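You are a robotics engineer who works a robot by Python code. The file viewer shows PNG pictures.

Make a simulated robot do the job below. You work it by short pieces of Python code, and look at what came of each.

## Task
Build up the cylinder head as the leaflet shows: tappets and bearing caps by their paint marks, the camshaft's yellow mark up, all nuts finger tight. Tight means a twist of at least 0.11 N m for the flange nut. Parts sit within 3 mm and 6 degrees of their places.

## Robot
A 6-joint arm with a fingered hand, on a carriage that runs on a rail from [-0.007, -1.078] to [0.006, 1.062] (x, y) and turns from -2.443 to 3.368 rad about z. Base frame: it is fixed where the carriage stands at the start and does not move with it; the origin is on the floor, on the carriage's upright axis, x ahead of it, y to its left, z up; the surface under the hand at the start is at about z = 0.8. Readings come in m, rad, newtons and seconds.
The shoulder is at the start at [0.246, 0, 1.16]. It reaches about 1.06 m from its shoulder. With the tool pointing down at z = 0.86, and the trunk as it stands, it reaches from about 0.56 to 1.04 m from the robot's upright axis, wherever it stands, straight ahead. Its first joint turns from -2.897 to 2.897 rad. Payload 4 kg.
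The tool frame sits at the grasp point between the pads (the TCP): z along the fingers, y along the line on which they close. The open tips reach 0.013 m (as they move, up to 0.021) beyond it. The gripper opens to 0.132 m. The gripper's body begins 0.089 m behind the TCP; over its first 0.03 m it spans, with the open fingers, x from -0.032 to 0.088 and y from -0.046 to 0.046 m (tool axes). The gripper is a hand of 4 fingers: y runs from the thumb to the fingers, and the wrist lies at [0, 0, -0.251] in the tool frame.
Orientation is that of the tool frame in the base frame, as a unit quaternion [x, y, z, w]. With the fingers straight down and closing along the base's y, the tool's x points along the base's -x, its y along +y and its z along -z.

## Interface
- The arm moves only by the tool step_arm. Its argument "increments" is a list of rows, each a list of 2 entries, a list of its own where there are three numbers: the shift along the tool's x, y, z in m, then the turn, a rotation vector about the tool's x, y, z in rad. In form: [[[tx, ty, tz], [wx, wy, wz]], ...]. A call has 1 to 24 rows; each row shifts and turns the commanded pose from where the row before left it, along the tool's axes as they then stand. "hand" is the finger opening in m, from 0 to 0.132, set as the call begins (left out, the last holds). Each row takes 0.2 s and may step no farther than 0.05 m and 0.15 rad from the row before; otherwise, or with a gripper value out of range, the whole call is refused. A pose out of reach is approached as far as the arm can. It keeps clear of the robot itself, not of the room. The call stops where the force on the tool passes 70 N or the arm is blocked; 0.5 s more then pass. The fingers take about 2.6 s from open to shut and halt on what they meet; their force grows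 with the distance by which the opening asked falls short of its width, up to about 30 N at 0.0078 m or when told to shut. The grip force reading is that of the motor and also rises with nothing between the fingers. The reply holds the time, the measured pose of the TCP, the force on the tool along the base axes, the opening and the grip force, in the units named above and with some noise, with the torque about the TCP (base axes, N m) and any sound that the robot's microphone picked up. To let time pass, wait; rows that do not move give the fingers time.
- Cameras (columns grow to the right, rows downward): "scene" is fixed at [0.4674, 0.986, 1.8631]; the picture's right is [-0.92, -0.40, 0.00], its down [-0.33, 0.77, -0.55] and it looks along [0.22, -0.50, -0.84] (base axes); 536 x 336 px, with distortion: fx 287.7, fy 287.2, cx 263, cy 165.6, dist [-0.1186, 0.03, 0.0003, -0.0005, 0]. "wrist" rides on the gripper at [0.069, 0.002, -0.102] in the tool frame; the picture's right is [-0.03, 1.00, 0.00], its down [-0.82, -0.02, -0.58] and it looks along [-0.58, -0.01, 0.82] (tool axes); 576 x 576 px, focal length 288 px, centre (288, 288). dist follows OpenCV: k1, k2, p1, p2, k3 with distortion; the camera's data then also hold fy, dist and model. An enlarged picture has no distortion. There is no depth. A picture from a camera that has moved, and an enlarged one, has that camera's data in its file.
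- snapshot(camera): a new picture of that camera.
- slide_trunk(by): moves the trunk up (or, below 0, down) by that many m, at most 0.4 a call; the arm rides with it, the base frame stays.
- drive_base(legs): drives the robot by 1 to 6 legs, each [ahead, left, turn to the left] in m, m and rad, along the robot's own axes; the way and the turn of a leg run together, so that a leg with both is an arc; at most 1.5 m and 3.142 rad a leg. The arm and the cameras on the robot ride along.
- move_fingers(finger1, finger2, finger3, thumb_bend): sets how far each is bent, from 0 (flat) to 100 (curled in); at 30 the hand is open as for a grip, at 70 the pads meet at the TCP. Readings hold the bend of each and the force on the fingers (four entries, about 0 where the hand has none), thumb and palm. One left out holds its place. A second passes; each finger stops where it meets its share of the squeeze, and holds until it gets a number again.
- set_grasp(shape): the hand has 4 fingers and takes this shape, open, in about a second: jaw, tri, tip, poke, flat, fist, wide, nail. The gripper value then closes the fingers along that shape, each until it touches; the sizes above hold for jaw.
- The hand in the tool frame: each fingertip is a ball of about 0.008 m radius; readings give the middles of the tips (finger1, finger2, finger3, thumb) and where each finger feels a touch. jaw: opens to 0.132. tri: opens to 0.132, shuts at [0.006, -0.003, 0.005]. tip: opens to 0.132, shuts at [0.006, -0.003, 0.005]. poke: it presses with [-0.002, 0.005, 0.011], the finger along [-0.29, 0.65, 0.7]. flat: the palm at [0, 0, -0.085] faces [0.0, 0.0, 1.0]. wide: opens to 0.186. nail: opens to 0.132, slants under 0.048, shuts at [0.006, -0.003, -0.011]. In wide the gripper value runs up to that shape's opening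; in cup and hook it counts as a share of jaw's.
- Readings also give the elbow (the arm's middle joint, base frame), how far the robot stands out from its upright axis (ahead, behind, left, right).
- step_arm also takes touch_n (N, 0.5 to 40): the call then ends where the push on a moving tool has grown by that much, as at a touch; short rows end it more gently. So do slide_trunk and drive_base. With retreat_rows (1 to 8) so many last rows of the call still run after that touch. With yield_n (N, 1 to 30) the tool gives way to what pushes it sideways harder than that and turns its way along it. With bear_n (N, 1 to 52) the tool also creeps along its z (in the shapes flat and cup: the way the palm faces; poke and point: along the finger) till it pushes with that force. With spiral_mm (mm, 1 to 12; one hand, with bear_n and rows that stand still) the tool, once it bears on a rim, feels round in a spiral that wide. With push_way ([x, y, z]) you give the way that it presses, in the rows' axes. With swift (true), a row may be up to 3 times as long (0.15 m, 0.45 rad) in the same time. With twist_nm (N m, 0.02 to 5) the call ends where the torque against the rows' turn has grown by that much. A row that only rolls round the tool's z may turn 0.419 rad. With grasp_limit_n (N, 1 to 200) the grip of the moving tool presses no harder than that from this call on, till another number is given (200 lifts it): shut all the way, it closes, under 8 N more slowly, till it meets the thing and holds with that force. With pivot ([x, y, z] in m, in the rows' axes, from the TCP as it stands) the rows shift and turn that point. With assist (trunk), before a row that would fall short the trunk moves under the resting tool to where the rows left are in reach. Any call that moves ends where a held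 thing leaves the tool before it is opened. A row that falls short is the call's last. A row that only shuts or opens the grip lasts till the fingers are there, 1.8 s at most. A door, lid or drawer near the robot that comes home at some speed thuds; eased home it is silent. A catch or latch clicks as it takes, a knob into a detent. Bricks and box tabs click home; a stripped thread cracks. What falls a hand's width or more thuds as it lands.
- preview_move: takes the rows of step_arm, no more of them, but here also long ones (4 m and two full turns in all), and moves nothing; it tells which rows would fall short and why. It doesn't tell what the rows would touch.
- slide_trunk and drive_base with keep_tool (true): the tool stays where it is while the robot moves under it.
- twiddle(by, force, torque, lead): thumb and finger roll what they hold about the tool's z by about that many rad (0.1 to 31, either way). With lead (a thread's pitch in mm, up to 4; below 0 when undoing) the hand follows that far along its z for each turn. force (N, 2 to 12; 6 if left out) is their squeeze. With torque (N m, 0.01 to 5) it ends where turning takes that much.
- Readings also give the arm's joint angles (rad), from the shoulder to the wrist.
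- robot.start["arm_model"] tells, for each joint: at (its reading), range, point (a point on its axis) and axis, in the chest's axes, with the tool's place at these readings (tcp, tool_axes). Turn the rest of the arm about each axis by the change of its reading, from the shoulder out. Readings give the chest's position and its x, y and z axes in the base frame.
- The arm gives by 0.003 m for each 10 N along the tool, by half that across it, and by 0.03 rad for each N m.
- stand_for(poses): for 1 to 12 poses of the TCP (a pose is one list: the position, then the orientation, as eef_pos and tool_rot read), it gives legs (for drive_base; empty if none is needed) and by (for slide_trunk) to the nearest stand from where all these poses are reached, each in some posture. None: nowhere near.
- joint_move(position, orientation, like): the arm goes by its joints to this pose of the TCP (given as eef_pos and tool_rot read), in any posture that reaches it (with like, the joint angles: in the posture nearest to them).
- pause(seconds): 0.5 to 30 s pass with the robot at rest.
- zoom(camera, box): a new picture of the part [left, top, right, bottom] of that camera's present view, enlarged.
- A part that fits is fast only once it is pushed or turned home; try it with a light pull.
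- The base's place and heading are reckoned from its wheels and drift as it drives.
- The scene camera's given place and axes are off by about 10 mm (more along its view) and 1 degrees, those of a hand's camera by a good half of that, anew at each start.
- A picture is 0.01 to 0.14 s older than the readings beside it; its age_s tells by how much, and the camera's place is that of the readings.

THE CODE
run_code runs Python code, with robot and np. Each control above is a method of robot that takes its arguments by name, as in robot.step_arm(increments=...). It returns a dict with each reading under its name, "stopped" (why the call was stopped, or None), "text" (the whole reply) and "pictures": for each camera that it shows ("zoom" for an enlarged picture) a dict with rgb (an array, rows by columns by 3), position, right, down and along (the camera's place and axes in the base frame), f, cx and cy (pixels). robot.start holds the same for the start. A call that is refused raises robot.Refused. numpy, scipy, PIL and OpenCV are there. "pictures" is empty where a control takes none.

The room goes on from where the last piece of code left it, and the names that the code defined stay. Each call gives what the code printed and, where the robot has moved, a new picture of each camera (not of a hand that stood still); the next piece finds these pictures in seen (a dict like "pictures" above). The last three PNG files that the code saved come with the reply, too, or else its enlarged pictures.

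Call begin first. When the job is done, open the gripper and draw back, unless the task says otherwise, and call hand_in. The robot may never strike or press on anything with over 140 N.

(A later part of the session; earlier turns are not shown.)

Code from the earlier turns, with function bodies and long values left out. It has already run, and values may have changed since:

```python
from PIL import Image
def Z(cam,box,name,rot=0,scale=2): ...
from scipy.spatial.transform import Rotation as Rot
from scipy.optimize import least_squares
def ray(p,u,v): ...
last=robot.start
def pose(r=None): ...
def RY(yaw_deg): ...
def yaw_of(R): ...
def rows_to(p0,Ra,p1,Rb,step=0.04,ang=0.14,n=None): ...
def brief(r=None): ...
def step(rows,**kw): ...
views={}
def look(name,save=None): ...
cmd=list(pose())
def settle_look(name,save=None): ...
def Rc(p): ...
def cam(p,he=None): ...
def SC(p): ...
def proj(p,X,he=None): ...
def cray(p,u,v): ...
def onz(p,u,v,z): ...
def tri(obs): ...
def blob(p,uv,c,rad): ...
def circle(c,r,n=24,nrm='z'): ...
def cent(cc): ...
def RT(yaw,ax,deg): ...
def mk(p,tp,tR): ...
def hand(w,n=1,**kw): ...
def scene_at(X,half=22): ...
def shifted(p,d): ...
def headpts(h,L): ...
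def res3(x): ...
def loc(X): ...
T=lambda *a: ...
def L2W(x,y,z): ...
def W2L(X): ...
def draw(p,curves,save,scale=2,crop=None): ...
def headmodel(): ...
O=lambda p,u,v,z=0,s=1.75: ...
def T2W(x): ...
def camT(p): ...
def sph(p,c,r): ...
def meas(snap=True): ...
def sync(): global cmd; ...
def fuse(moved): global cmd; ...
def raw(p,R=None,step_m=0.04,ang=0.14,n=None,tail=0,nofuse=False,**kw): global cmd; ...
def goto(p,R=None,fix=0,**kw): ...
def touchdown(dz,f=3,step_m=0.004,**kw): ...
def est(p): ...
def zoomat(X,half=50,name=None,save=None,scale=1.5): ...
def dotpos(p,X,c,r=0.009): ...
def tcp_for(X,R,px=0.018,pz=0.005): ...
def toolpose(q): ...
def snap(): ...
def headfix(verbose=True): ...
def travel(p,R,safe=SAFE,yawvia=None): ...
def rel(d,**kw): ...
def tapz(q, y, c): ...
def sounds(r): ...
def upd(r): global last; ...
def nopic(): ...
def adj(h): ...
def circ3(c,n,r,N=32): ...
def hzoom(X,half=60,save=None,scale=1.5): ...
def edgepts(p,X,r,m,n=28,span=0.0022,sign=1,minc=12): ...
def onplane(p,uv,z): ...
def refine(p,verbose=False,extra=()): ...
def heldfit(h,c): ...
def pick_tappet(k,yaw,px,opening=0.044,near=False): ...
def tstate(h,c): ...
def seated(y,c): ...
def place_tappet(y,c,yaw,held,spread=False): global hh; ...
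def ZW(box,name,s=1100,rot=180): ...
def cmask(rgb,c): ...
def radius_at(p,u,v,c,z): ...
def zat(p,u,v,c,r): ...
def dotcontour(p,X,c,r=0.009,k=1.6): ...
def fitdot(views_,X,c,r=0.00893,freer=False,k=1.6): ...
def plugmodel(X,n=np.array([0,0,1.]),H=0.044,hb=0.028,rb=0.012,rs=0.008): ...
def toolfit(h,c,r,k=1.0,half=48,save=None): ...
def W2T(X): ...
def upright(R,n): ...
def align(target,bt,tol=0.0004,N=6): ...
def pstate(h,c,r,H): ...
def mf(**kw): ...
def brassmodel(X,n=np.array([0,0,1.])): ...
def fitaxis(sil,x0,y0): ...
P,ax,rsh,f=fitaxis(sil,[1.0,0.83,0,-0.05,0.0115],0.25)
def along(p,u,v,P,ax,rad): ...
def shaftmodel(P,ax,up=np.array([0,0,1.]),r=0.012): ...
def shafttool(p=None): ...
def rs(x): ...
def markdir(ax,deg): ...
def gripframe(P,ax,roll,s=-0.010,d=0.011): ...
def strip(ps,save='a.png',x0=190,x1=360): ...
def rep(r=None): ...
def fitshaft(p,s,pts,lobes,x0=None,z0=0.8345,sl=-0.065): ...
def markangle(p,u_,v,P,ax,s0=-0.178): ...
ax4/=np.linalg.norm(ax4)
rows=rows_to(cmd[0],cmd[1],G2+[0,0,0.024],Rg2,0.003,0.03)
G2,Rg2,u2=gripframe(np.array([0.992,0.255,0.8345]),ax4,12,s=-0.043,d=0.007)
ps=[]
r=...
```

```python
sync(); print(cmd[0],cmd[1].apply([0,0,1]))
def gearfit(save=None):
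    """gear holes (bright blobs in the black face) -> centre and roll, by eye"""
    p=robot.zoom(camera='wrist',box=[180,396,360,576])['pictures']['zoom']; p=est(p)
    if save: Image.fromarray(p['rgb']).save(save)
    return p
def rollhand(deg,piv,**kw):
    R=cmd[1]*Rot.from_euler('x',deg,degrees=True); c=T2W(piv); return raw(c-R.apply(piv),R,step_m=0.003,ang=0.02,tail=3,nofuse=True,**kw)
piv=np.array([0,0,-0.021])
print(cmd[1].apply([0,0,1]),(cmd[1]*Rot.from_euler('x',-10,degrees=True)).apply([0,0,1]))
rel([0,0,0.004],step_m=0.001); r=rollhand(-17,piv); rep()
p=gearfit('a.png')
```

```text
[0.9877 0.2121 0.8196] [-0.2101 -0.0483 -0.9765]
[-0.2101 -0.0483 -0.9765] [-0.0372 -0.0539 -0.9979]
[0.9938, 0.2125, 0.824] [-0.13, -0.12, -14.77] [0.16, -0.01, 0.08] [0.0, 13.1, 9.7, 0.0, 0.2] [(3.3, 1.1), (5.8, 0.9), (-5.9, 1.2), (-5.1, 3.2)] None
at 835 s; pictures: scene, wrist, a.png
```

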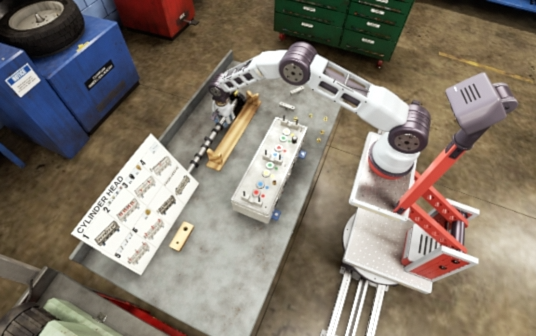

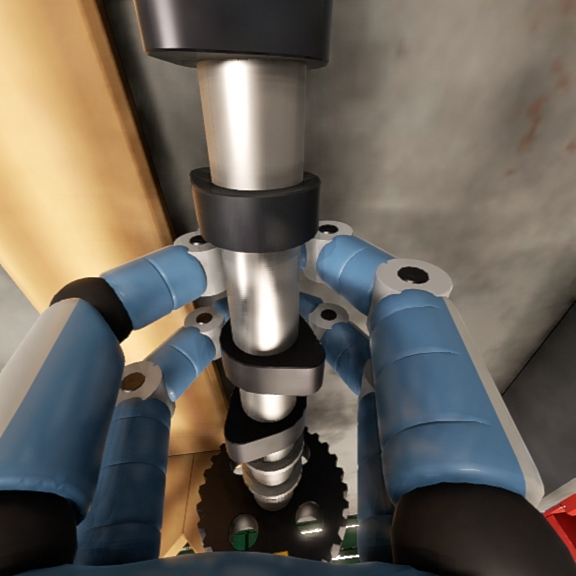

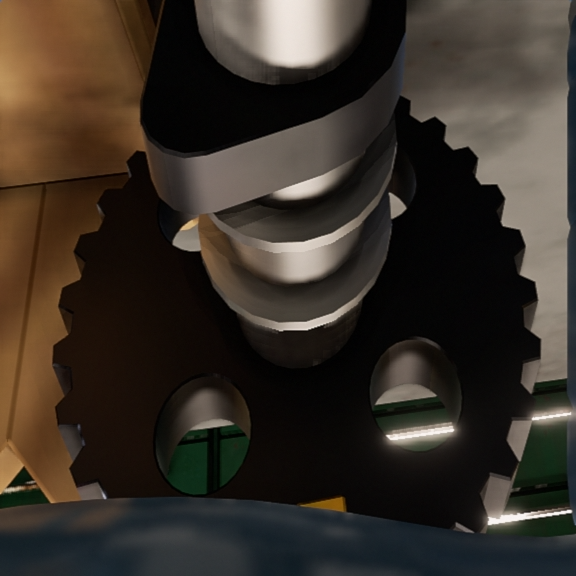

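```python
for k in range(9):
    r=rel([0,0,-0.002],step_m=0.001,tail=2); rep()
    if r['stopped'] or r['mean force'][2]>-3 or r['eef_pos'][2]<0.8135: break
nopic()
```

```text
[0.9933, 0.2115, 0.821] [-0.38, 0.67, -14.7] [0.18, 0.0, 0.08] [0.0, 13.2, 10.1, 0.1, 0.2] [(3.3, 1.1), (5.0, 1.0), (-5.9, 1.2), (-5.1, 3.2)] None
[0.9944, 0.212, 0.8194] [-0.51, -0.11, -14.47] [0.23, -0.01, 0.05] [0.0, 13.2, 10.4, 0.0, 0.4] [(3.3, 1.1), (5.0, 1.0), (-5.9, 1.2), (-5.1, 3.2)] None
[0.9936, 0.2129, 0.8165] [0.1, 0.54, -14.25] [0.22, -0.02, 0.06] [0.1, 13.1, 10.5, 0.0, 0.2] [(3.3, 1.1), (5.0, 1.0), (-5.9, 1.2), (-5.1, 3.2)] None
[0.9925, 0.2118, 0.8153] [1.87, -0.86, -12.24] [0.2, 0.01, 0.06] [0.0, 13.2, 9.0, 0.0, 0.2] [(3.3, 1.1), (5.0, 0.6), (-5.9, 1.2), (-5.1, 3.2)] None
[0.9929, 0.211, 0.815] [2.94, -1.11, -10.81] [0.2, 0.07, 0.09] [0.0, 13.6, 8.4, 0.0, 0.0] [(3.3, 1.1), (5.0, 0.6), (-5.9, 1.2), (-5.1, 3.2)] None
[0.9938, 0.211, 0.814] [1.71, -0.43, -3.59] [0.15, 0.02, 0.06] [0.0, 0.0, 0.0, 0.0, 0.3] [(2.8, 3.3), (4.6, 2.1), (-4.2, 2.0), (-5.1, 3.2)] None
[0.9931, 0.2119, 0.8163] None [0.18, -0.01, 0.08] [0.1, 0.0, 0.1, 0.1, 0.4] [(4.9, 4.7), (6.5, 2.7), (-4.3, 1.5), (-5.1, 3.5)] stopped in row 3: the held thing left the tool; the commanded pose is now the measured one
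at 843 s; pictures: scene, wrist, n.png
```

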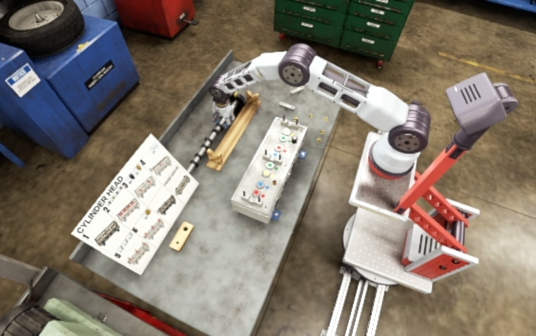

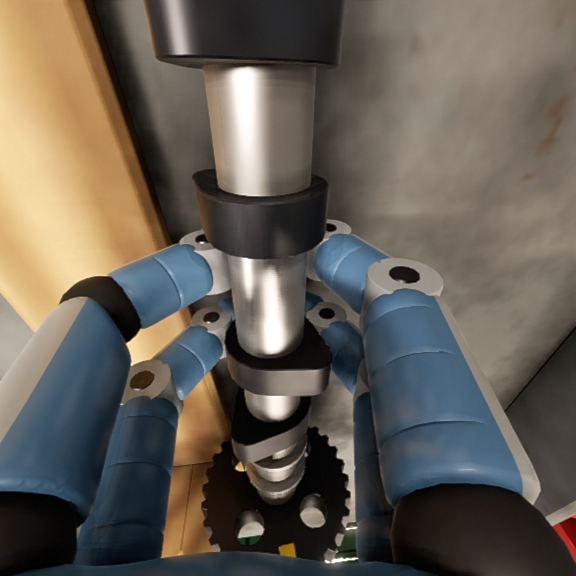

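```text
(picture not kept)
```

```python
hand(0.02); rel([0,0,0.003],step_m=0.0015); hand(0.046,3); rep(); sync()
goto(cmd[0]+[0,0,0.05],step_m=0.01); goto([0.992,0.235,0.95],RY(-90),fix=1); hand(0.1)
zoomat(P+[-0.008,-0.06,0],140,'k10'); draw(views['k10'],[],'a.png',1.75);
```

```text
[0.9942, 0.212, 0.8198] [2.11, 0.17, 0.74] [-0.02, 0.05, 0.02] [0.1, 0.0, 2.9, 0.1, 1.7] [(30.1, 4.5), (31.2, 5.6), (-28.8, 4.9), (-29.4, 5.6)] None
at 854 s; pictures: scene, wrist, a.png
```

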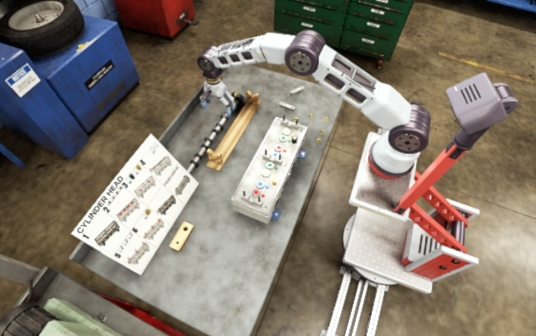

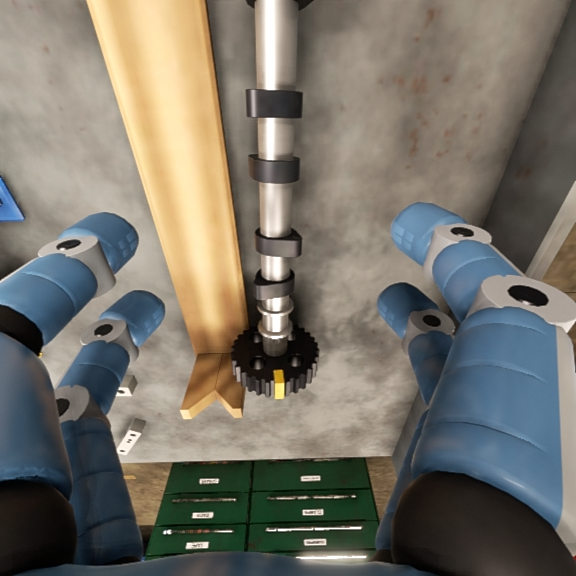

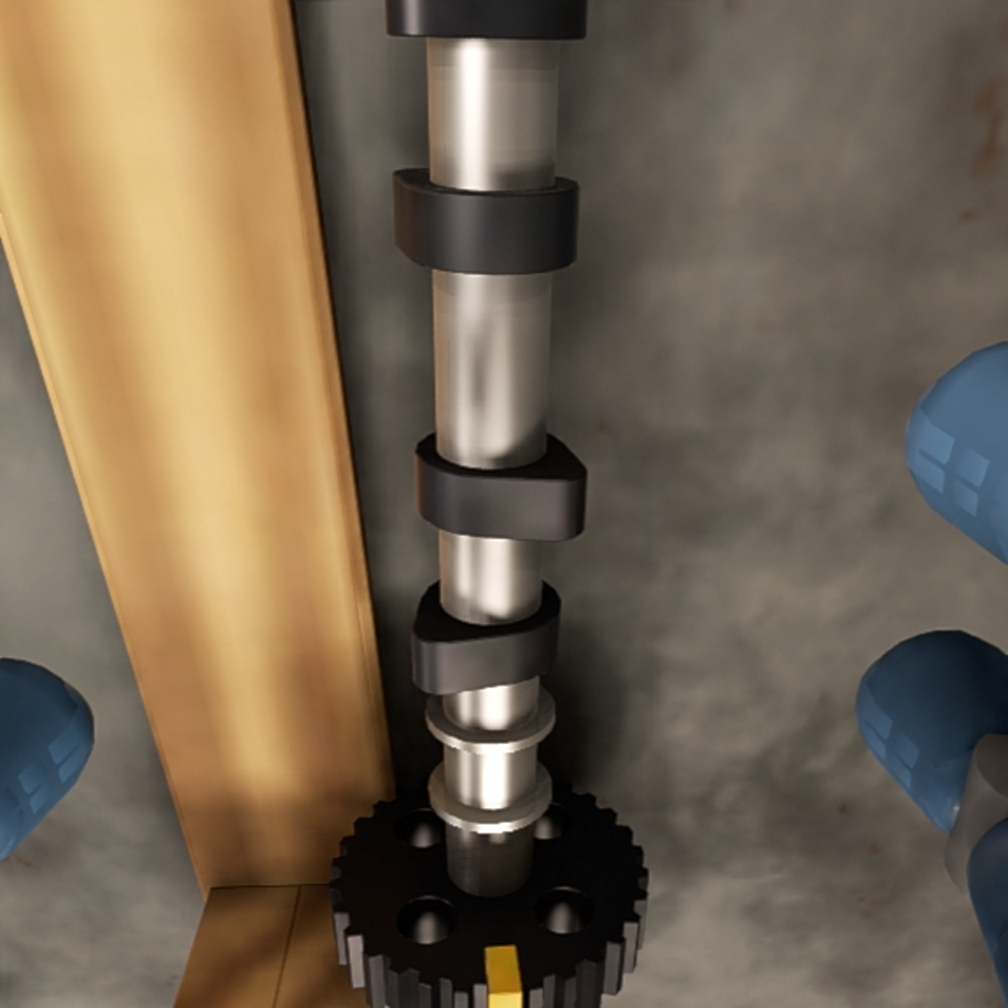

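```python
k10=views['k10']
P4,ax4=fitshaft(k10,1.75,[(428,60),(558,60),(435,350),(549,350),(440,580),(542,580),(447,860),(532,860)],[(490,195,.016,0),(490,272,.016,-14)]);print(P4,ax4)
ma=markangle(k10,500/1.75,947/1.75,P4,ax4);print(ma,markangle(k10,505/1.75,993/1.75,P4,ax4))
G,Rg,u=gripframe(P4,ax4,6,s=-0.010,d=0.0215); print(G); hand(0.036)
goto(G+0.08*u,Rg); goto(G+0.055*u,Rg,fix=1,step_m=0.01)
r=raw(G,Rg,step_m=0.004,touch_n=3.5); brief(); rep()
ps=[snap()]
strip(ps)
```

```text
shift [0.0085 0.0093] [-0.19 -0.25 -0.18 -0.14 -0.05  0.02 -0.09 -0.14 -0.19  0.02]
[0.9956 0.2589 0.8333] [ 0.0524  0.9965 -0.0646]
(np.float64(6.369558752070229), np.float64(0.029176947294839713)) (np.float64(6.042777213316555), np.float64(0.04396843973179584))
[0.9933 0.248  0.8176]
p [0.9923 0.2473 0.8201] yaw -93.1 z [-0.108 -0.055 -0.993] F [0.2, -1.1, 1.9] T [0.03, -0.05, 0.01] w 0.0347 g 0.0 stop None
[0.9923, 0.2473, 0.8201] None [0.03, -0.05, 0.01] [1.9, 0.0, 0.0, 0.1, 0.1] [(25.7, 4.9), (26.4, 5.4), (-26.0, 4.8), (-26.0, 5.2)] None
at 862 s; pictures: scene, wrist, a.png
```

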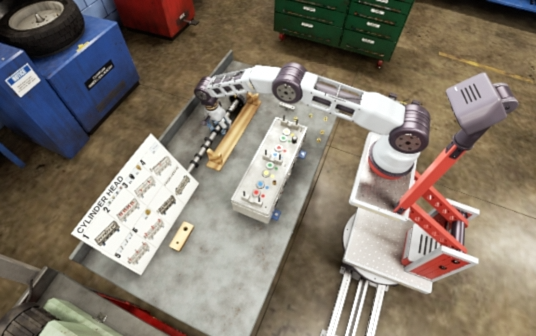

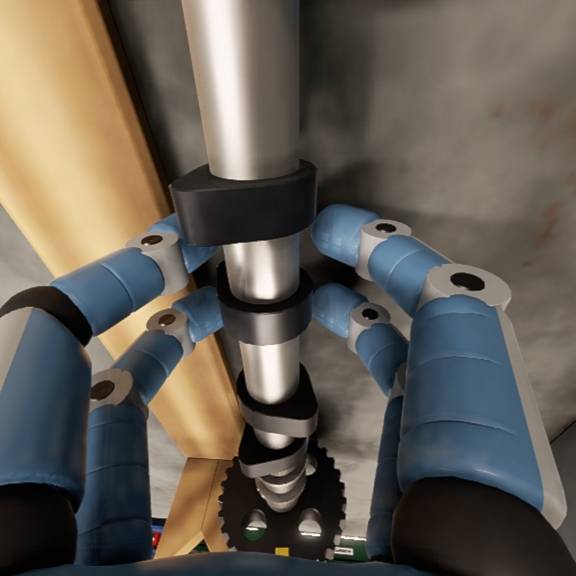

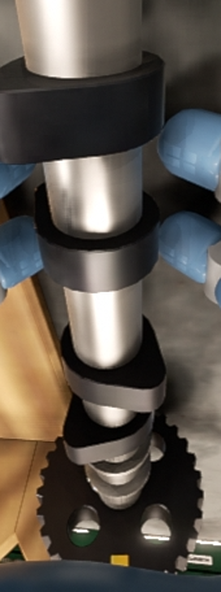

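```python
rel([0,0,0.002],tail=1); ps=[]
hand(0.0,grasp_limit_n=10); hand(0.0,3); rep(); ps.append(snap())
hand(0.0,4,grasp_limit_n=24); rep(); ps.append(snap())
def pitchhand(deg,piv,d=(0,0,0),**kw):
    R=cmd[1]*Rot.from_euler('y',deg,degrees=True); c=T2W(piv)+d; return raw(c-R.apply(piv),R,step_m=0.001,ang=0.01,tail=3,nofuse=True,**kw)
print('x axis now',cmd[1].apply([1,0,0]),'after -3',(cmd[1]*Rot.from_euler('y',-3,degrees=True)).apply([1,0,0]))
for k in range(4):
    r=rel([0,0,0.004],step_m=0.001,tail=3); rep(); ps.append(snap())
    if r['stopped']: break
strip(ps)
```

```text
[0.9934, 0.2475, 0.8182] [0.27, -0.54, -4.29] [-0.07, 0.06, 0.04] [9.4, 0.0, 0.0, 0.0, 8.2] [(4.6, 4.1), (5.3, 4.3), (-4.4, 4.4), (-6.1, 3.8)] None
[0.9934, 0.2474, 0.8178] [-0.11, 0.07, -6.03] [-0.07, 0.03, 0.04] [20.3, 0.1, 0.1, 0.1, 0.0] [(4.6, 4.1), (5.3, 4.3), (-1.9, 3.0), (-5.6, 2.3)] None
x axis now [ 0.053   0.9966 -0.0636] after -3 [ 0.0473  0.9922 -0.1154]
[0.9933, 0.2481, 0.8208] [0.31, -0.05, -10.16] [-0.01, 0.06, 0.04] [0.1, 0.1, 0.1, 0.0, 0.0] [(4.6, 4.1), (5.3, 4.3), (-1.9, 3.0), (-5.5, 2.7)] None
[0.9934, 0.2476, 0.8283] [0.12, -0.08, -16.23] [0.15, 0.1, 0.02] [0.1, 0.0, 0.0, 0.1, 0.0] [(4.6, 4.1), (5.3, 4.3), (-1.9, 3.0), (-5.5, 2.7)] None
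[0.9926, 0.2475, 0.8324] [0.1, -0.5, -16.65] [0.24, 0.07, -0.06] [0.1, 0.0, 0.0, 0.0, 0.0] [(4.6, 4.1), (5.3, 4.3), (-1.9, 3.0), (-5.5, 2.7)] None
[0.9957, 0.248, 0.8358] [-0.11, -0.01, -16.68] [0.19, 0.05, 0.02] [0.0, 0.0, 0.0, 0.0, 0.0] [(4.6, 4.1), (5.3, 4.3), (-1.9, 3.0), (-5.5, 2.7)] None
at 873 s; pictures: scene, wrist, a.png
```

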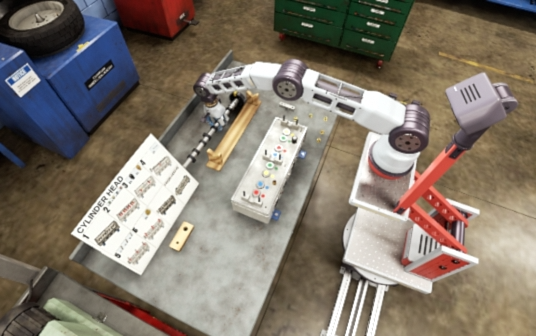

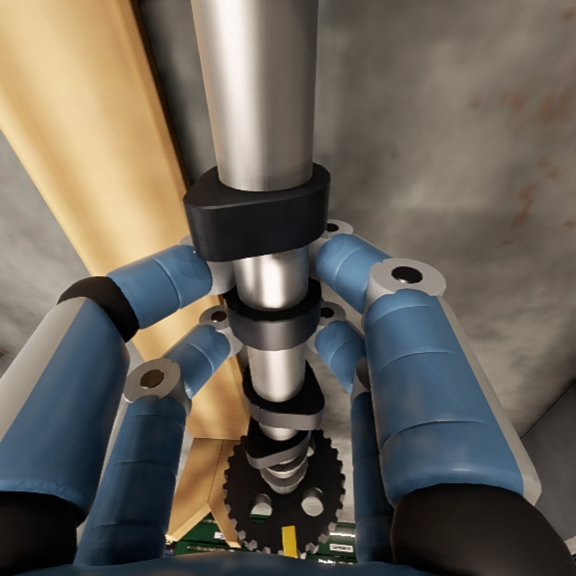

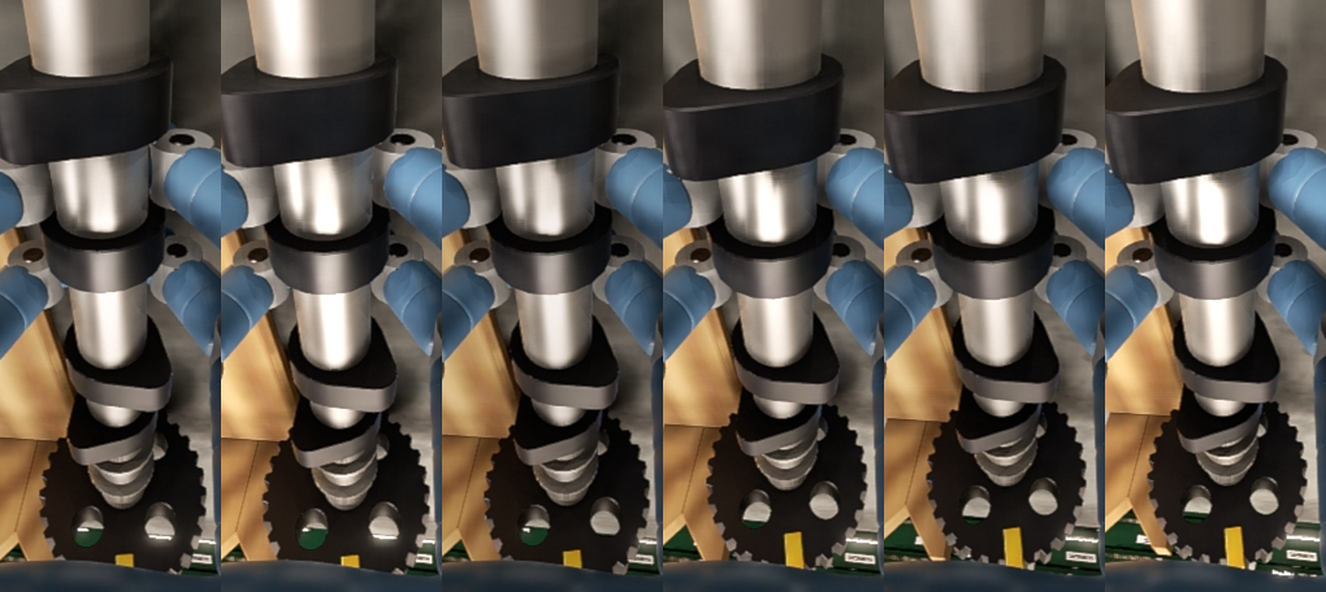

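```python
ps=[]
piv=np.array([-0.010,0,-0.021])
r=pitchhand(-5,piv,(0,0,0.026)); rep(); ps.append(snap())
r=pitchhand(-4,piv,(0,0,0.02)); rep(); ps.append(snap())
for k in range(2):
    upd(robot.pause(seconds=8)); rep(); ps.append(snap())
strip(ps)
z=scene_at(T2W([0.04,0,0]),55); Image.fromarray(z['rgb']).resize((804,498),Image.LANCZOS).save('c.png')
```

```text
[0.993, 0.2452, 0.8623] [0.2, 0.04, -16.56] [0.16, 0.09, -0.02] [0.0, 0.0, 0.0, 0.0, 0.0] [(4.6, 4.1), (5.3, 4.3), (-1.9, 3.0), (-5.5, 2.7)] None
[0.9933, 0.2437, 0.8813] [0.34, 0.21, -16.77] [0.18, 0.1, -0.01] [0.0, 0.0, 0.0, 0.0, 0.1] [(3.9, 4.5), (5.3, 4.3), (-1.9, 3.0), (-5.5, 2.7)] None
[0.9933, 0.2436, 0.8813] [-0.04, -0.05, -16.74] [0.16, 0.06, 0.0] [0.1, 0.0, 0.0, 0.0, 0.2] [(3.9, 4.5), (5.3, 4.3), (-1.9, 3.0), (-5.5, 2.7)] None
[0.9933, 0.2436, 0.8813] [0.01, 0.0, -16.68] [0.17, 0.06, -0.01] [0.0, 0.0, 0.0, 0.1, 0.1] [(3.9, 4.5), (5.3, 4.3), (-1.9, 3.0), (-5.5, 2.7)] None
at 900 s; pictures: scene, wrist, a.png, c.png
```

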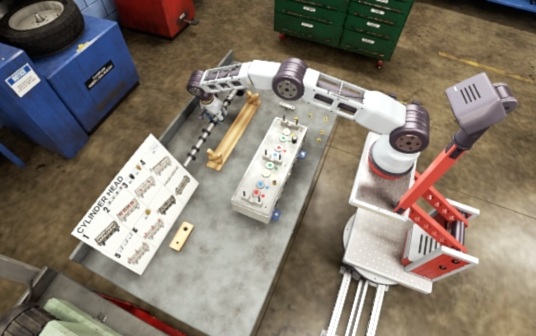

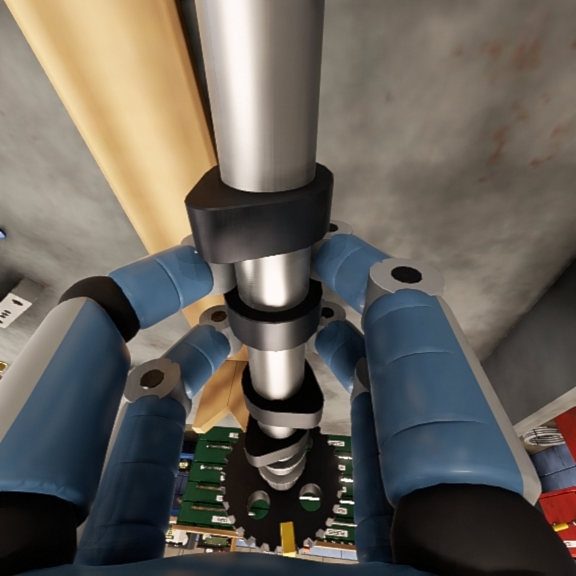

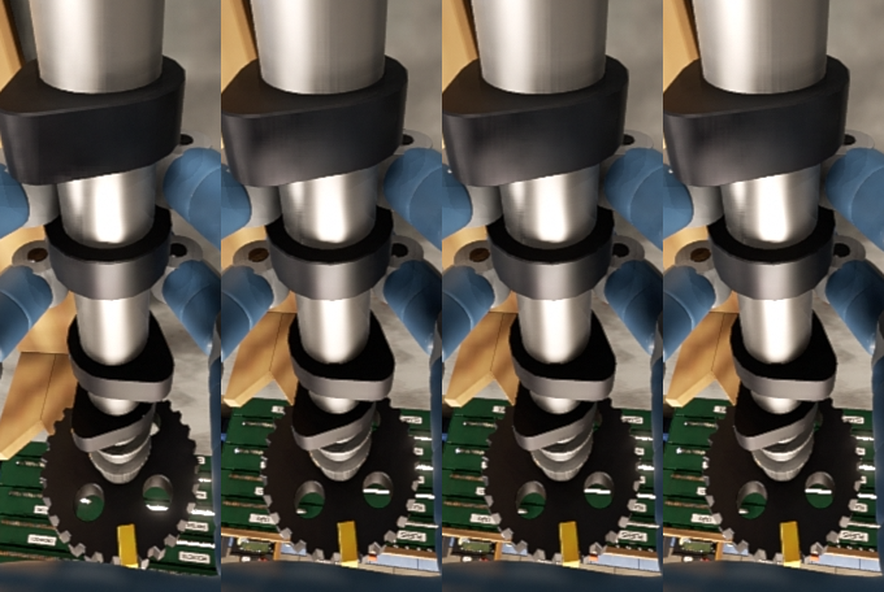

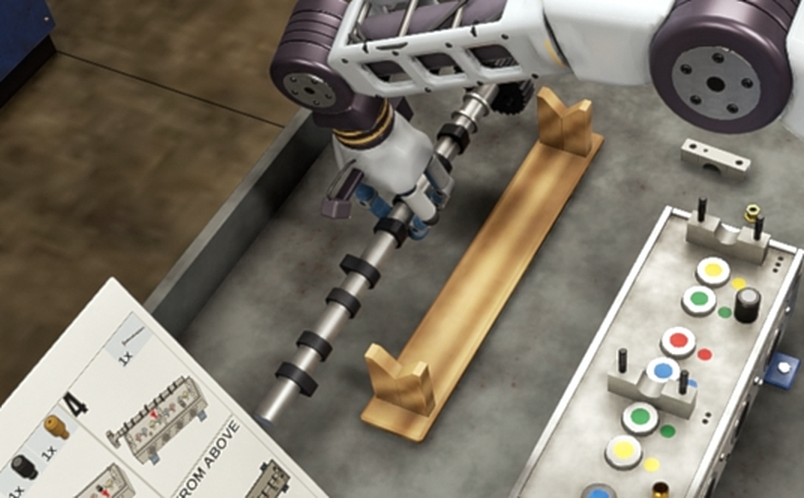

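```python
def RS(yaw,pitch,roll): return RY(yaw)*Rot.from_euler('y',pitch,degrees=True)*Rot.from_euler('x',roll,degrees=True)
print((RY(-93).inv()*cmd[1]).as_euler('YXZ',degrees=True))
def carry(p,R,step_m=0.006,ang=0.02):
    r=raw(p,R,step_m=step_m,ang=ang,tail=2,nofuse=True); T=cmd[1].inv().apply(r['torque']); print(r['eef_pos'],'yaw %.0f'%yaw_of(pose()[1]),r.get('mean force'),'Ttool',T.round(2),r['stopped']); ps.append(snap()); return r['stopped'] is None and abs(T[1])<0.27 and r['mean force'][2]<-15.5
ps=[]
ok=carry([0.97,0.245,0.98],RS(-90,-12.5,-4)) and carry([0.90,0.28,1.07],RS(-90,-12.5,-4)) and carry([0.82,0.36,1.07],RS(-60,-12.5,-4)) and carry([0.82,0.36,1.07],RS(-15,-12.5,-4))
print(ok); strip(ps)
```

```text
[-12.6896   5.9244  -0.8994]
[0.9687, 0.2443, 0.9794] yaw -90 [0.12, 0.05, -16.52] Ttool [ 0.02  0.24 -0.01] None
[0.8996, 0.2789, 1.0691] yaw -90 [0.28, 0.21, -16.44] Ttool [0.03 0.18 0.02] None
[0.8191, 0.3584, 1.0713] yaw -60 [0.15, 0.17, -16.98] Ttool [-0.02  0.1  -0.04] None
[0.8187, 0.3583, 1.0714] yaw -15 [-0.09, 0.08, -16.97] Ttool [-0.02  0.1   0.05] None
True
at 924 s; pictures: scene, wrist, a.png
```

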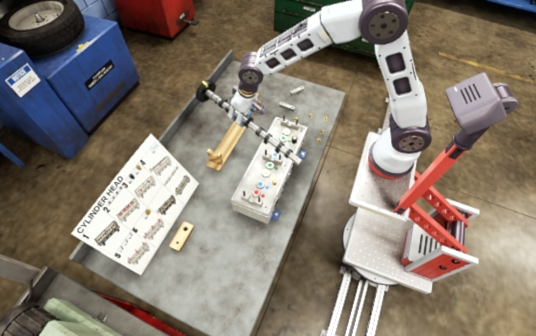

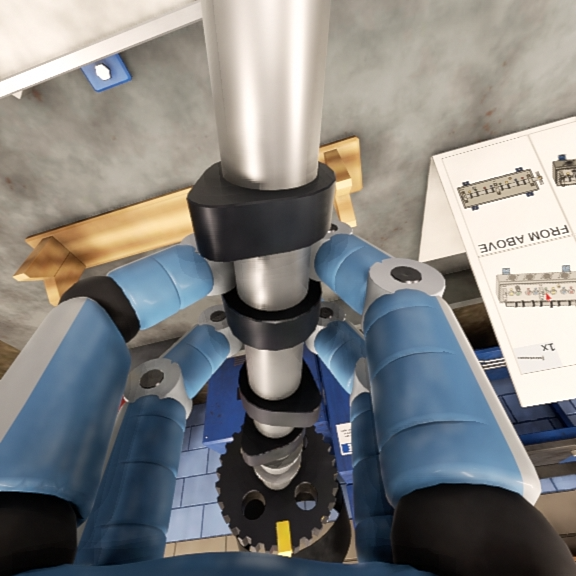

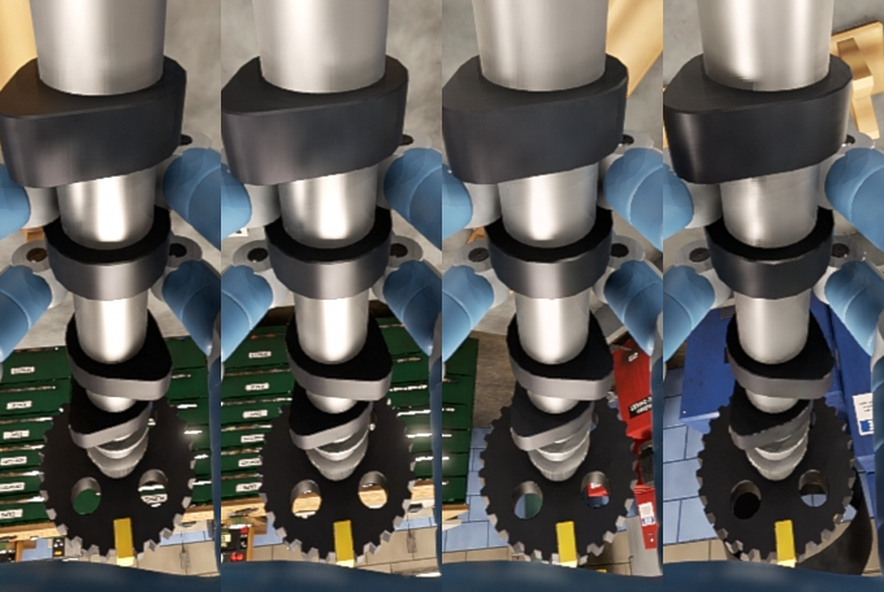

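```python
ps=[]
T_=L2W(0,66,0)
ok=carry([0.77,0.42,1.07],RS(35,-12.5,-4)) and carry([T_[0],T_[1],1.07],RS(89.7,-12.5,-4)) 
print(ok,last['joint angles']); sync()
pA=est(robot.zoom(camera='wrist',box=[180,20,380,220])['pictures']['zoom']); pB=est(robot.zoom(camera='wrist',box=[180,360,380,560])['pictures']['zoom']);pC=est(robot.zoom(camera='wrist',box=[180,200,380,400])['pictures']['zoom'])
for p,n_ in((pA,'a'),(pC,'b'),(pB,'c')): Image.fromarray(p['rgb']).resize((864,864),Image.LANCZOS).save(n_+'.png')
```

```text
[0.7693, 0.418, 1.0716] yaw 35 [0.1, 0.0, -16.56] Ttool [0.01 0.2  0.03] None
[0.6741, 0.4525, 1.0731] yaw 89 [0.2, 0.08, -16.39] Ttool [0.03 0.17 0.05] None
True [-0.342, 0.326, 0.0, 2.009, 0.311, 0.836, -3.011]
at 945 s; pictures: scene, wrist, a.png, b.png, c.png
```

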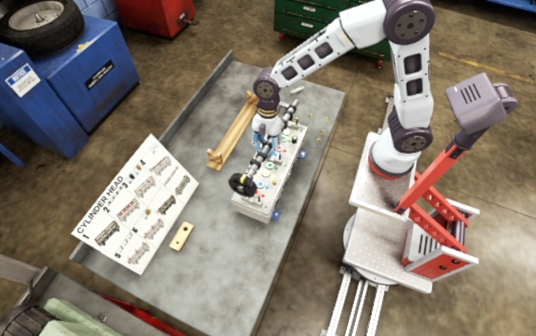

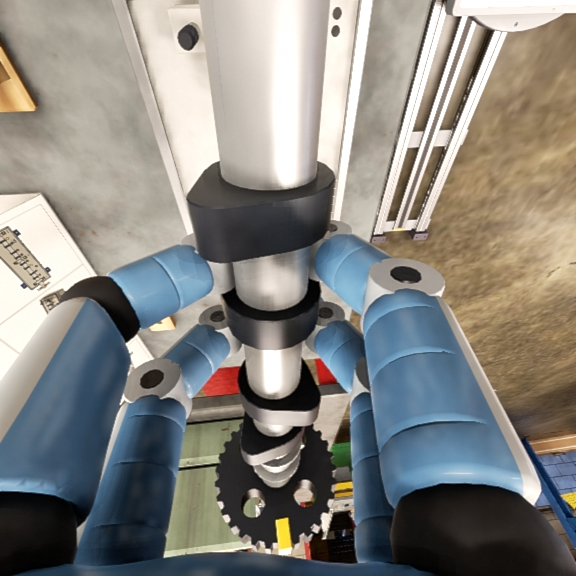

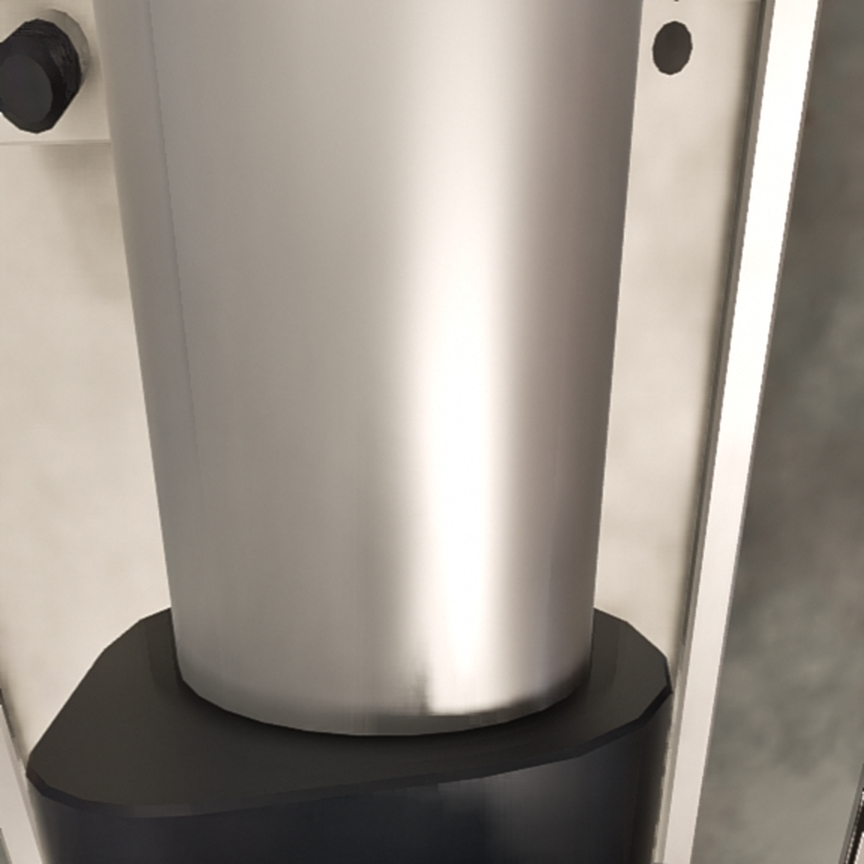

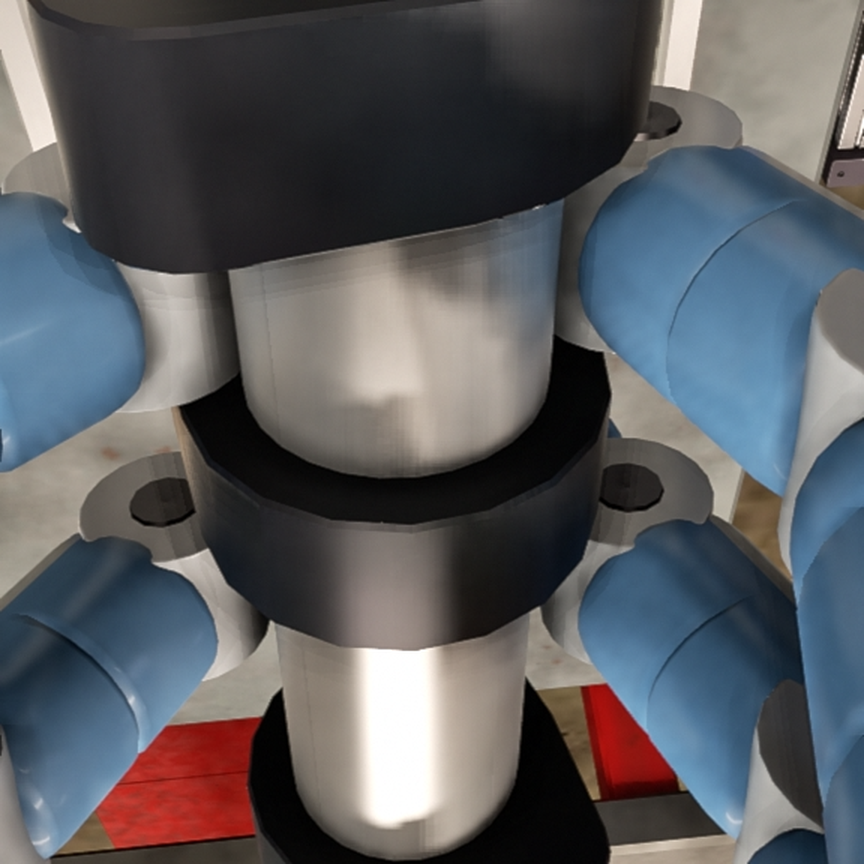

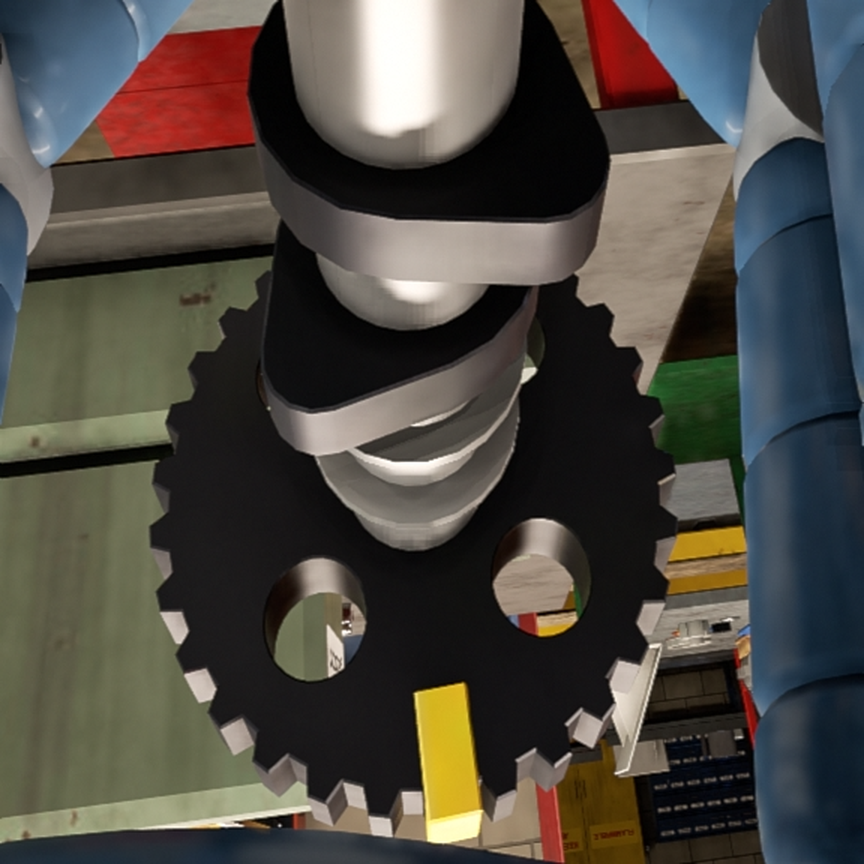

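```python
def fitin(sil,arcs,marks,x0=None):
    # shaft frame in tool axes: origin (s=0), direction, mark angle
    def unpack(x):
        a=np.array([1,x[3],x[4]]);a/=np.linalg.norm(a);return np.array(x[:3]),a
    def rs(x):
        P_,a=unpack(x);out=[]
        for p,u_,v in sil:
            o,d=cray(camT(p),u_,v);nn=np.cross(d,a);nn/=np.linalg.norm(nn);out.append((abs((o-P_)@nn)-0.012)*1000)
        for p,u_,v,s0,r in arcs:
            o,d=cray(camT(p),u_,v);c=P_+s0*a;X=o+d*((c-o)@a)/(d@a);out.append((np.linalg.norm(X-c)-r)*1000*min(1,abs(d@a)*1.5))
        return out
    s=least_squares(rs,x0 or [0.01,0,-0.021,0,-0.08],x_scale=0.001);P_,a=unpack(s.x)
    upv=np.array([0,0,-1.]);upv-=(upv@a)*a;upv/=np.linalg.norm(upv);sdv=np.cross(a,upv);ang=[]
    for p,u_,v in marks:
        o,d=cray(camT(p),u_,v);c=P_-0.1773*a;m=o+d*((c-o)@a)/(d@a)-c;ang.append((np.degrees(np.arctan2(m@sdv,m@upv)),np.linalg.norm(m)))
    return P_,a,ang,s.fun
q_=1.5
sil=[(pA,u_/q_,v/q_) for u_,v in[(93,10),(641,10),(128,280),(623,280),(168,580),(596,580)]]+[(pC,u_/q_,v/q_) for u_,v in[(229,285),(561,230),(278,650),(529,630),(290,760),(522,740)]]
arcs=[(pA,385/q_,737/q_,0.038,0.012),(pC,400/q_,478/q_,0,0.012),(pB,405/q_,168/q_,-0.054,0.012),(pB,400/q_,330/q_,-0.092,0.012),(pB,413/q_,550/q_,-0.178,0.012),(pB,150/q_,540/q_,-0.178,0.044),(pB,677/q_,470/q_,-0.178,0.044),(pB,383/q_,818/q_,-0.178,0.044)]
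Pt,at,ang,f=fitin(sil,arcs,[(pB,441/q_,688/q_),(pB,453/q_,814/q_)]);print(Pt,at,ang,f.round(2))
print('world dir',cmd[1].apply(at))
```

```text
[ 0.0101  0.0032 -0.0176] [ 0.995   0.0395 -0.0917] [(np.float64(8.11297162827889), np.float64(0.03000536392609636)), (np.float64(7.704417399866079), np.float64(0.04457227200801915))] [-0.05 -0.07 -0.04  0.1  -0.08 -0.03  0.05 -0.07 -0.04 -0.07  0.2   0.12  0.37  0.05 -0.29 -0.22 -0.5   0.8   0.87  0.58]
world dir [-0.0416 -0.9922 -0.1178]
at 945 s; pictures: none, as the robot has not moved
```

```python
def shaftR(at,mang,pitch_deg=0.0,mark_err=0.0):
    upv=np.array([0,0,-1.]);upv-=(upv@at)*at;upv/=np.linalg.norm(upv);sdv=np.cross(at,upv);a_=np.radians(mang-mark_err);m=upv*np.cos(a_)+sdv*np.sin(a_)
    yh=L2W(0,1000,0)-L2W(0,0,0); aw=-yh*np.cos(np.radians(pitch_deg))+np.array([0,0,np.sin(np.radians(pitch_deg))]); uw=np.array([0,0,1.]);uw-=(uw@aw)*aw;uw/=np.linalg.norm(uw)
    return Rot.from_matrix(np.column_stack([aw,uw,np.cross(aw,uw)])@np.column_stack([at,m,np.cross(at,m)]).T)
Rl=shaftR(at,8,-1.0,2.0); J1=Pt-0.137*at
tgt=L2W(0,195,27.3+40)-Rl.apply(J1); print(tgt,yaw_of(Rl))
print(robot.preview_move(increments=rows_to(cmd[0],cmd[1],[tgt[0],tgt[1],1.05],Rl,0.01,0.05))['text'])
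print(robot.preview_move(increments=rows_to(cmd[0],cmd[1],tgt-[0,0,0.04],Rl,0.01,0.05))['text'])
```

```text
[0.6747 0.4581 0.9678] 91.415159034329
every row is in reach
fingertips at the last pose, as now bent (base frame): [[0.67, 0.441, 1.043], [0.667, 0.476, 1.048], [0.675, 0.476, 1.048], [0.678, 0.441, 1.044]]
every row is in reach
fingertips at the last pose, as now bent (base frame): [[0.67, 0.442, 0.921], [0.667, 0.477, 0.926], [0.675, 0.477, 0.926], [0.678, 0.442, 0.921]]
at 945 s; pictures: scene, wrist
```

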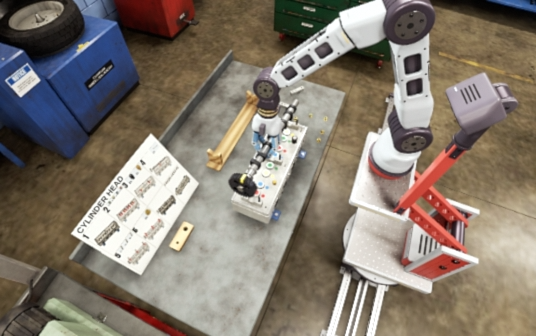

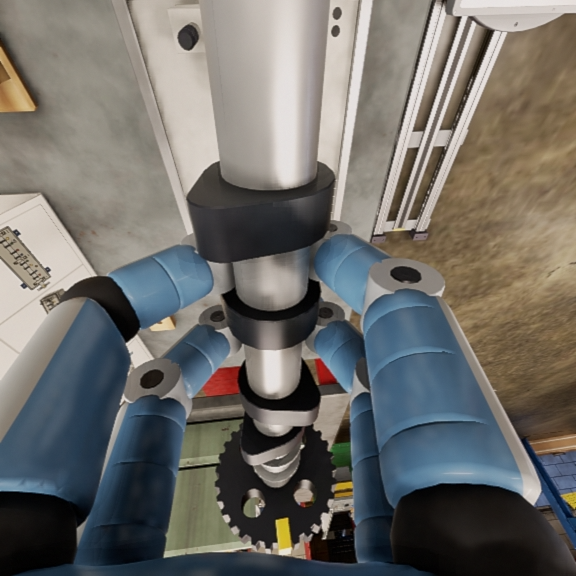

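```python
ps=[]
ok=carry([tgt[0],tgt[1],1.03],Rl,0.003,0.01); fuse(0.05)
ok=ok and carry([tgt[0],tgt[1],0.99],Rl,0.003,0.01); fuse(0.05)
def shaft_in_tool_model(tp,tR):
    upv=np.array([0,0,-1.]);upv-=(upv@at)*at;upv/=np.linalg.norm(upv);m=upv*np.cos(np.radians(8))+np.cross(at,upv)*np.sin(np.radians(8))
    return shaftmodel(tp+tR.apply(Pt),tR.apply(at),tR.apply(m))
if ok:
    r=raw(tgt-[0,0,0.015],Rl,step_m=0.002,touch_n=4,tail=2,nofuse=True); rep(); fuse(0.03)
p=snap(); q=refine(p,1); tp,tR=toolpose(q); print('J1',W2L(tp+tR.apply(J1)),'tail',W2L(tp+tR.apply(Pt+0.253*at)))
sm=shaft_in_tool_model(tp,tR)
draw(q,headmodel()[8:17]+[(c,(0,255,0)) for c in sm[:4]+sm[9:]],'a.png',1.75)
z1=scene_at(L2W(0,195,40),16); z2=scene_at(L2W(0,-195,40),16); Image.fromarray(np.hstack([z1['rgb'],z2['rgb']])).save('c.png')
```

```text
[0.6735, 0.4588, 1.0305] yaw 92 [0.19, 0.25, -16.82] Ttool [0.02 0.22 0.02] None
[0.6734, 0.4587, 0.9892] yaw 92 [0.21, 0.0, -16.65] Ttool [ 0.    0.17 -0.  ] None
[0.674, 0.4591, 0.9534] [0.04, -0.09, -16.62] [-0.19, 0.02, 0.0] [0.0, 0.0, 0.0, 0.0, 1.2] [(3.9, 4.5), (5.3, 4.3), (-1.9, 3.0), (-4.2, 3.3)] None
dots [(4, 21)] [ 0.4373  0.872   0.02    0.2569 -0.1547 -0.13  ] 0.44412594354755136
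J1 [  0.4348 196.3291  52.5736] tail [   1.1161 -193.602    45.2789]
at 956 s; pictures: scene, wrist, a.png, c.png
```

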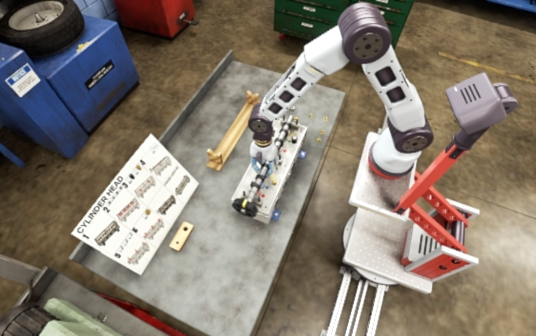

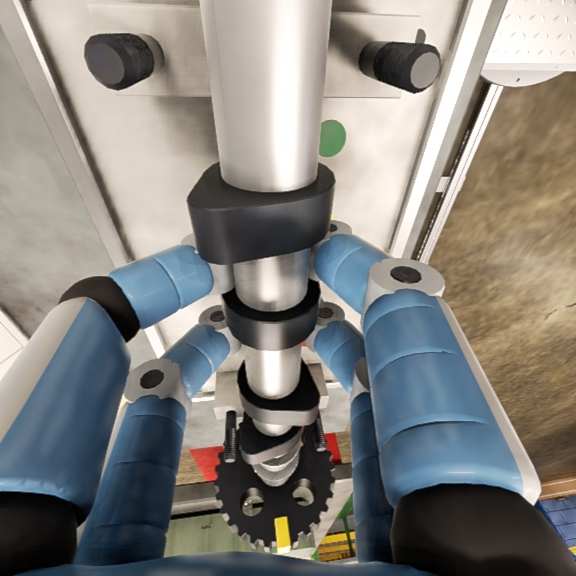

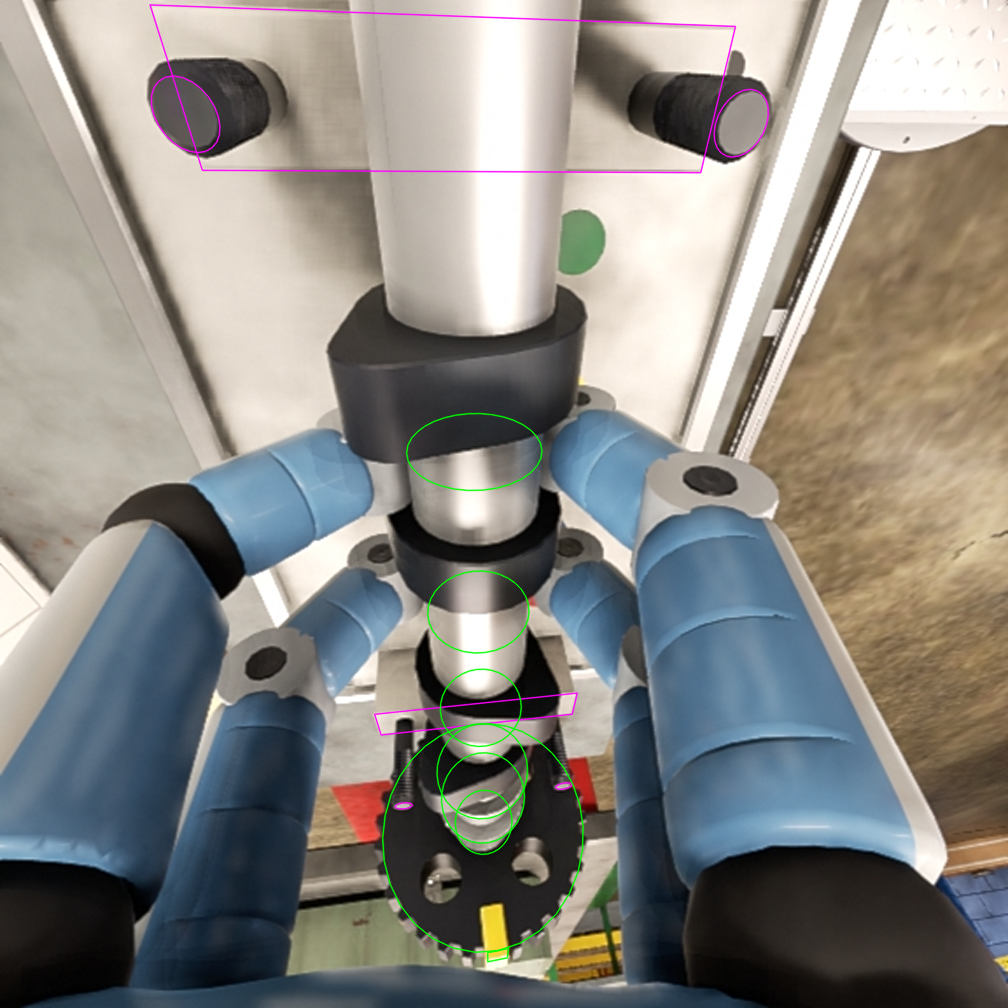

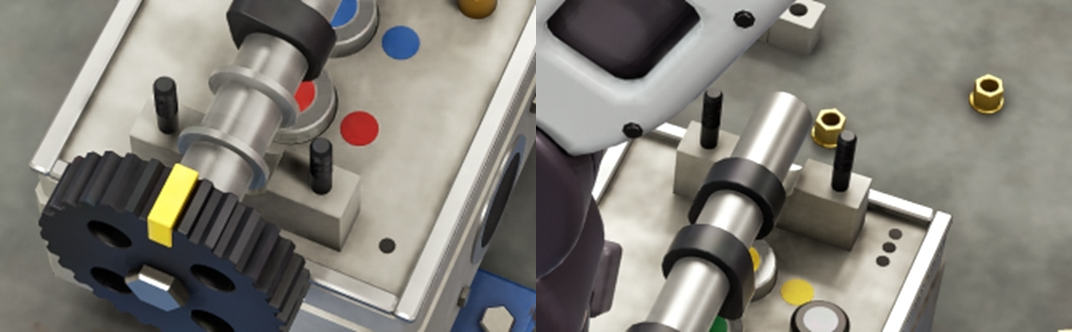

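```python
off=tp-cmd[0]
Rl=shaftR(at,8,1.5,2.0)
tg=L2W(0,194.8,27.3+17)-Rl.apply(J1)-off
r=raw(tg,Rl,step_m=0.001,ang=0.005,touch_n=4,tail=2,nofuse=True); rep()
def shaftstate():
    p=snap(); q=refine(p,1); tp,tR=toolpose(q); print('J1',W2L(tp+tR.apply(J1)),'grip',W2L(tp+tR.apply(Pt)),'tail',W2L(tp+tR.apply(Pt+0.253*at))); return q,tp,tR
q,tp,tR=shaftstate()
z1=scene_at(L2W(0,195,30),14); z2=scene_at(L2W(0,-195,30),14); Image.fromarray(np.hstack([z1['rgb'],z2['rgb']])).save('c.png')
```

```text
[0.6727, 0.4562, 0.9505] [0.13, -0.54, -16.5] [-0.18, -0.01, -0.03] [0.0, 0.0, 0.0, 0.0, 1.1] [(3.9, 4.5), (5.8, 3.8), (-2.9, 3.9), (-3.0, 2.5)] None
dots [(4, 19)] [ 0.0054  0.6497  0.0322  0.1999  0.0079 -0.0669] 0.8439829792264442
J1 [ -0.4426 194.5674  44.3336] grip [-0.4517 57.6137 47.8925] tail [  -0.4686 -195.301    54.4647]
at 958 s; pictures: scene, wrist, c.png
```

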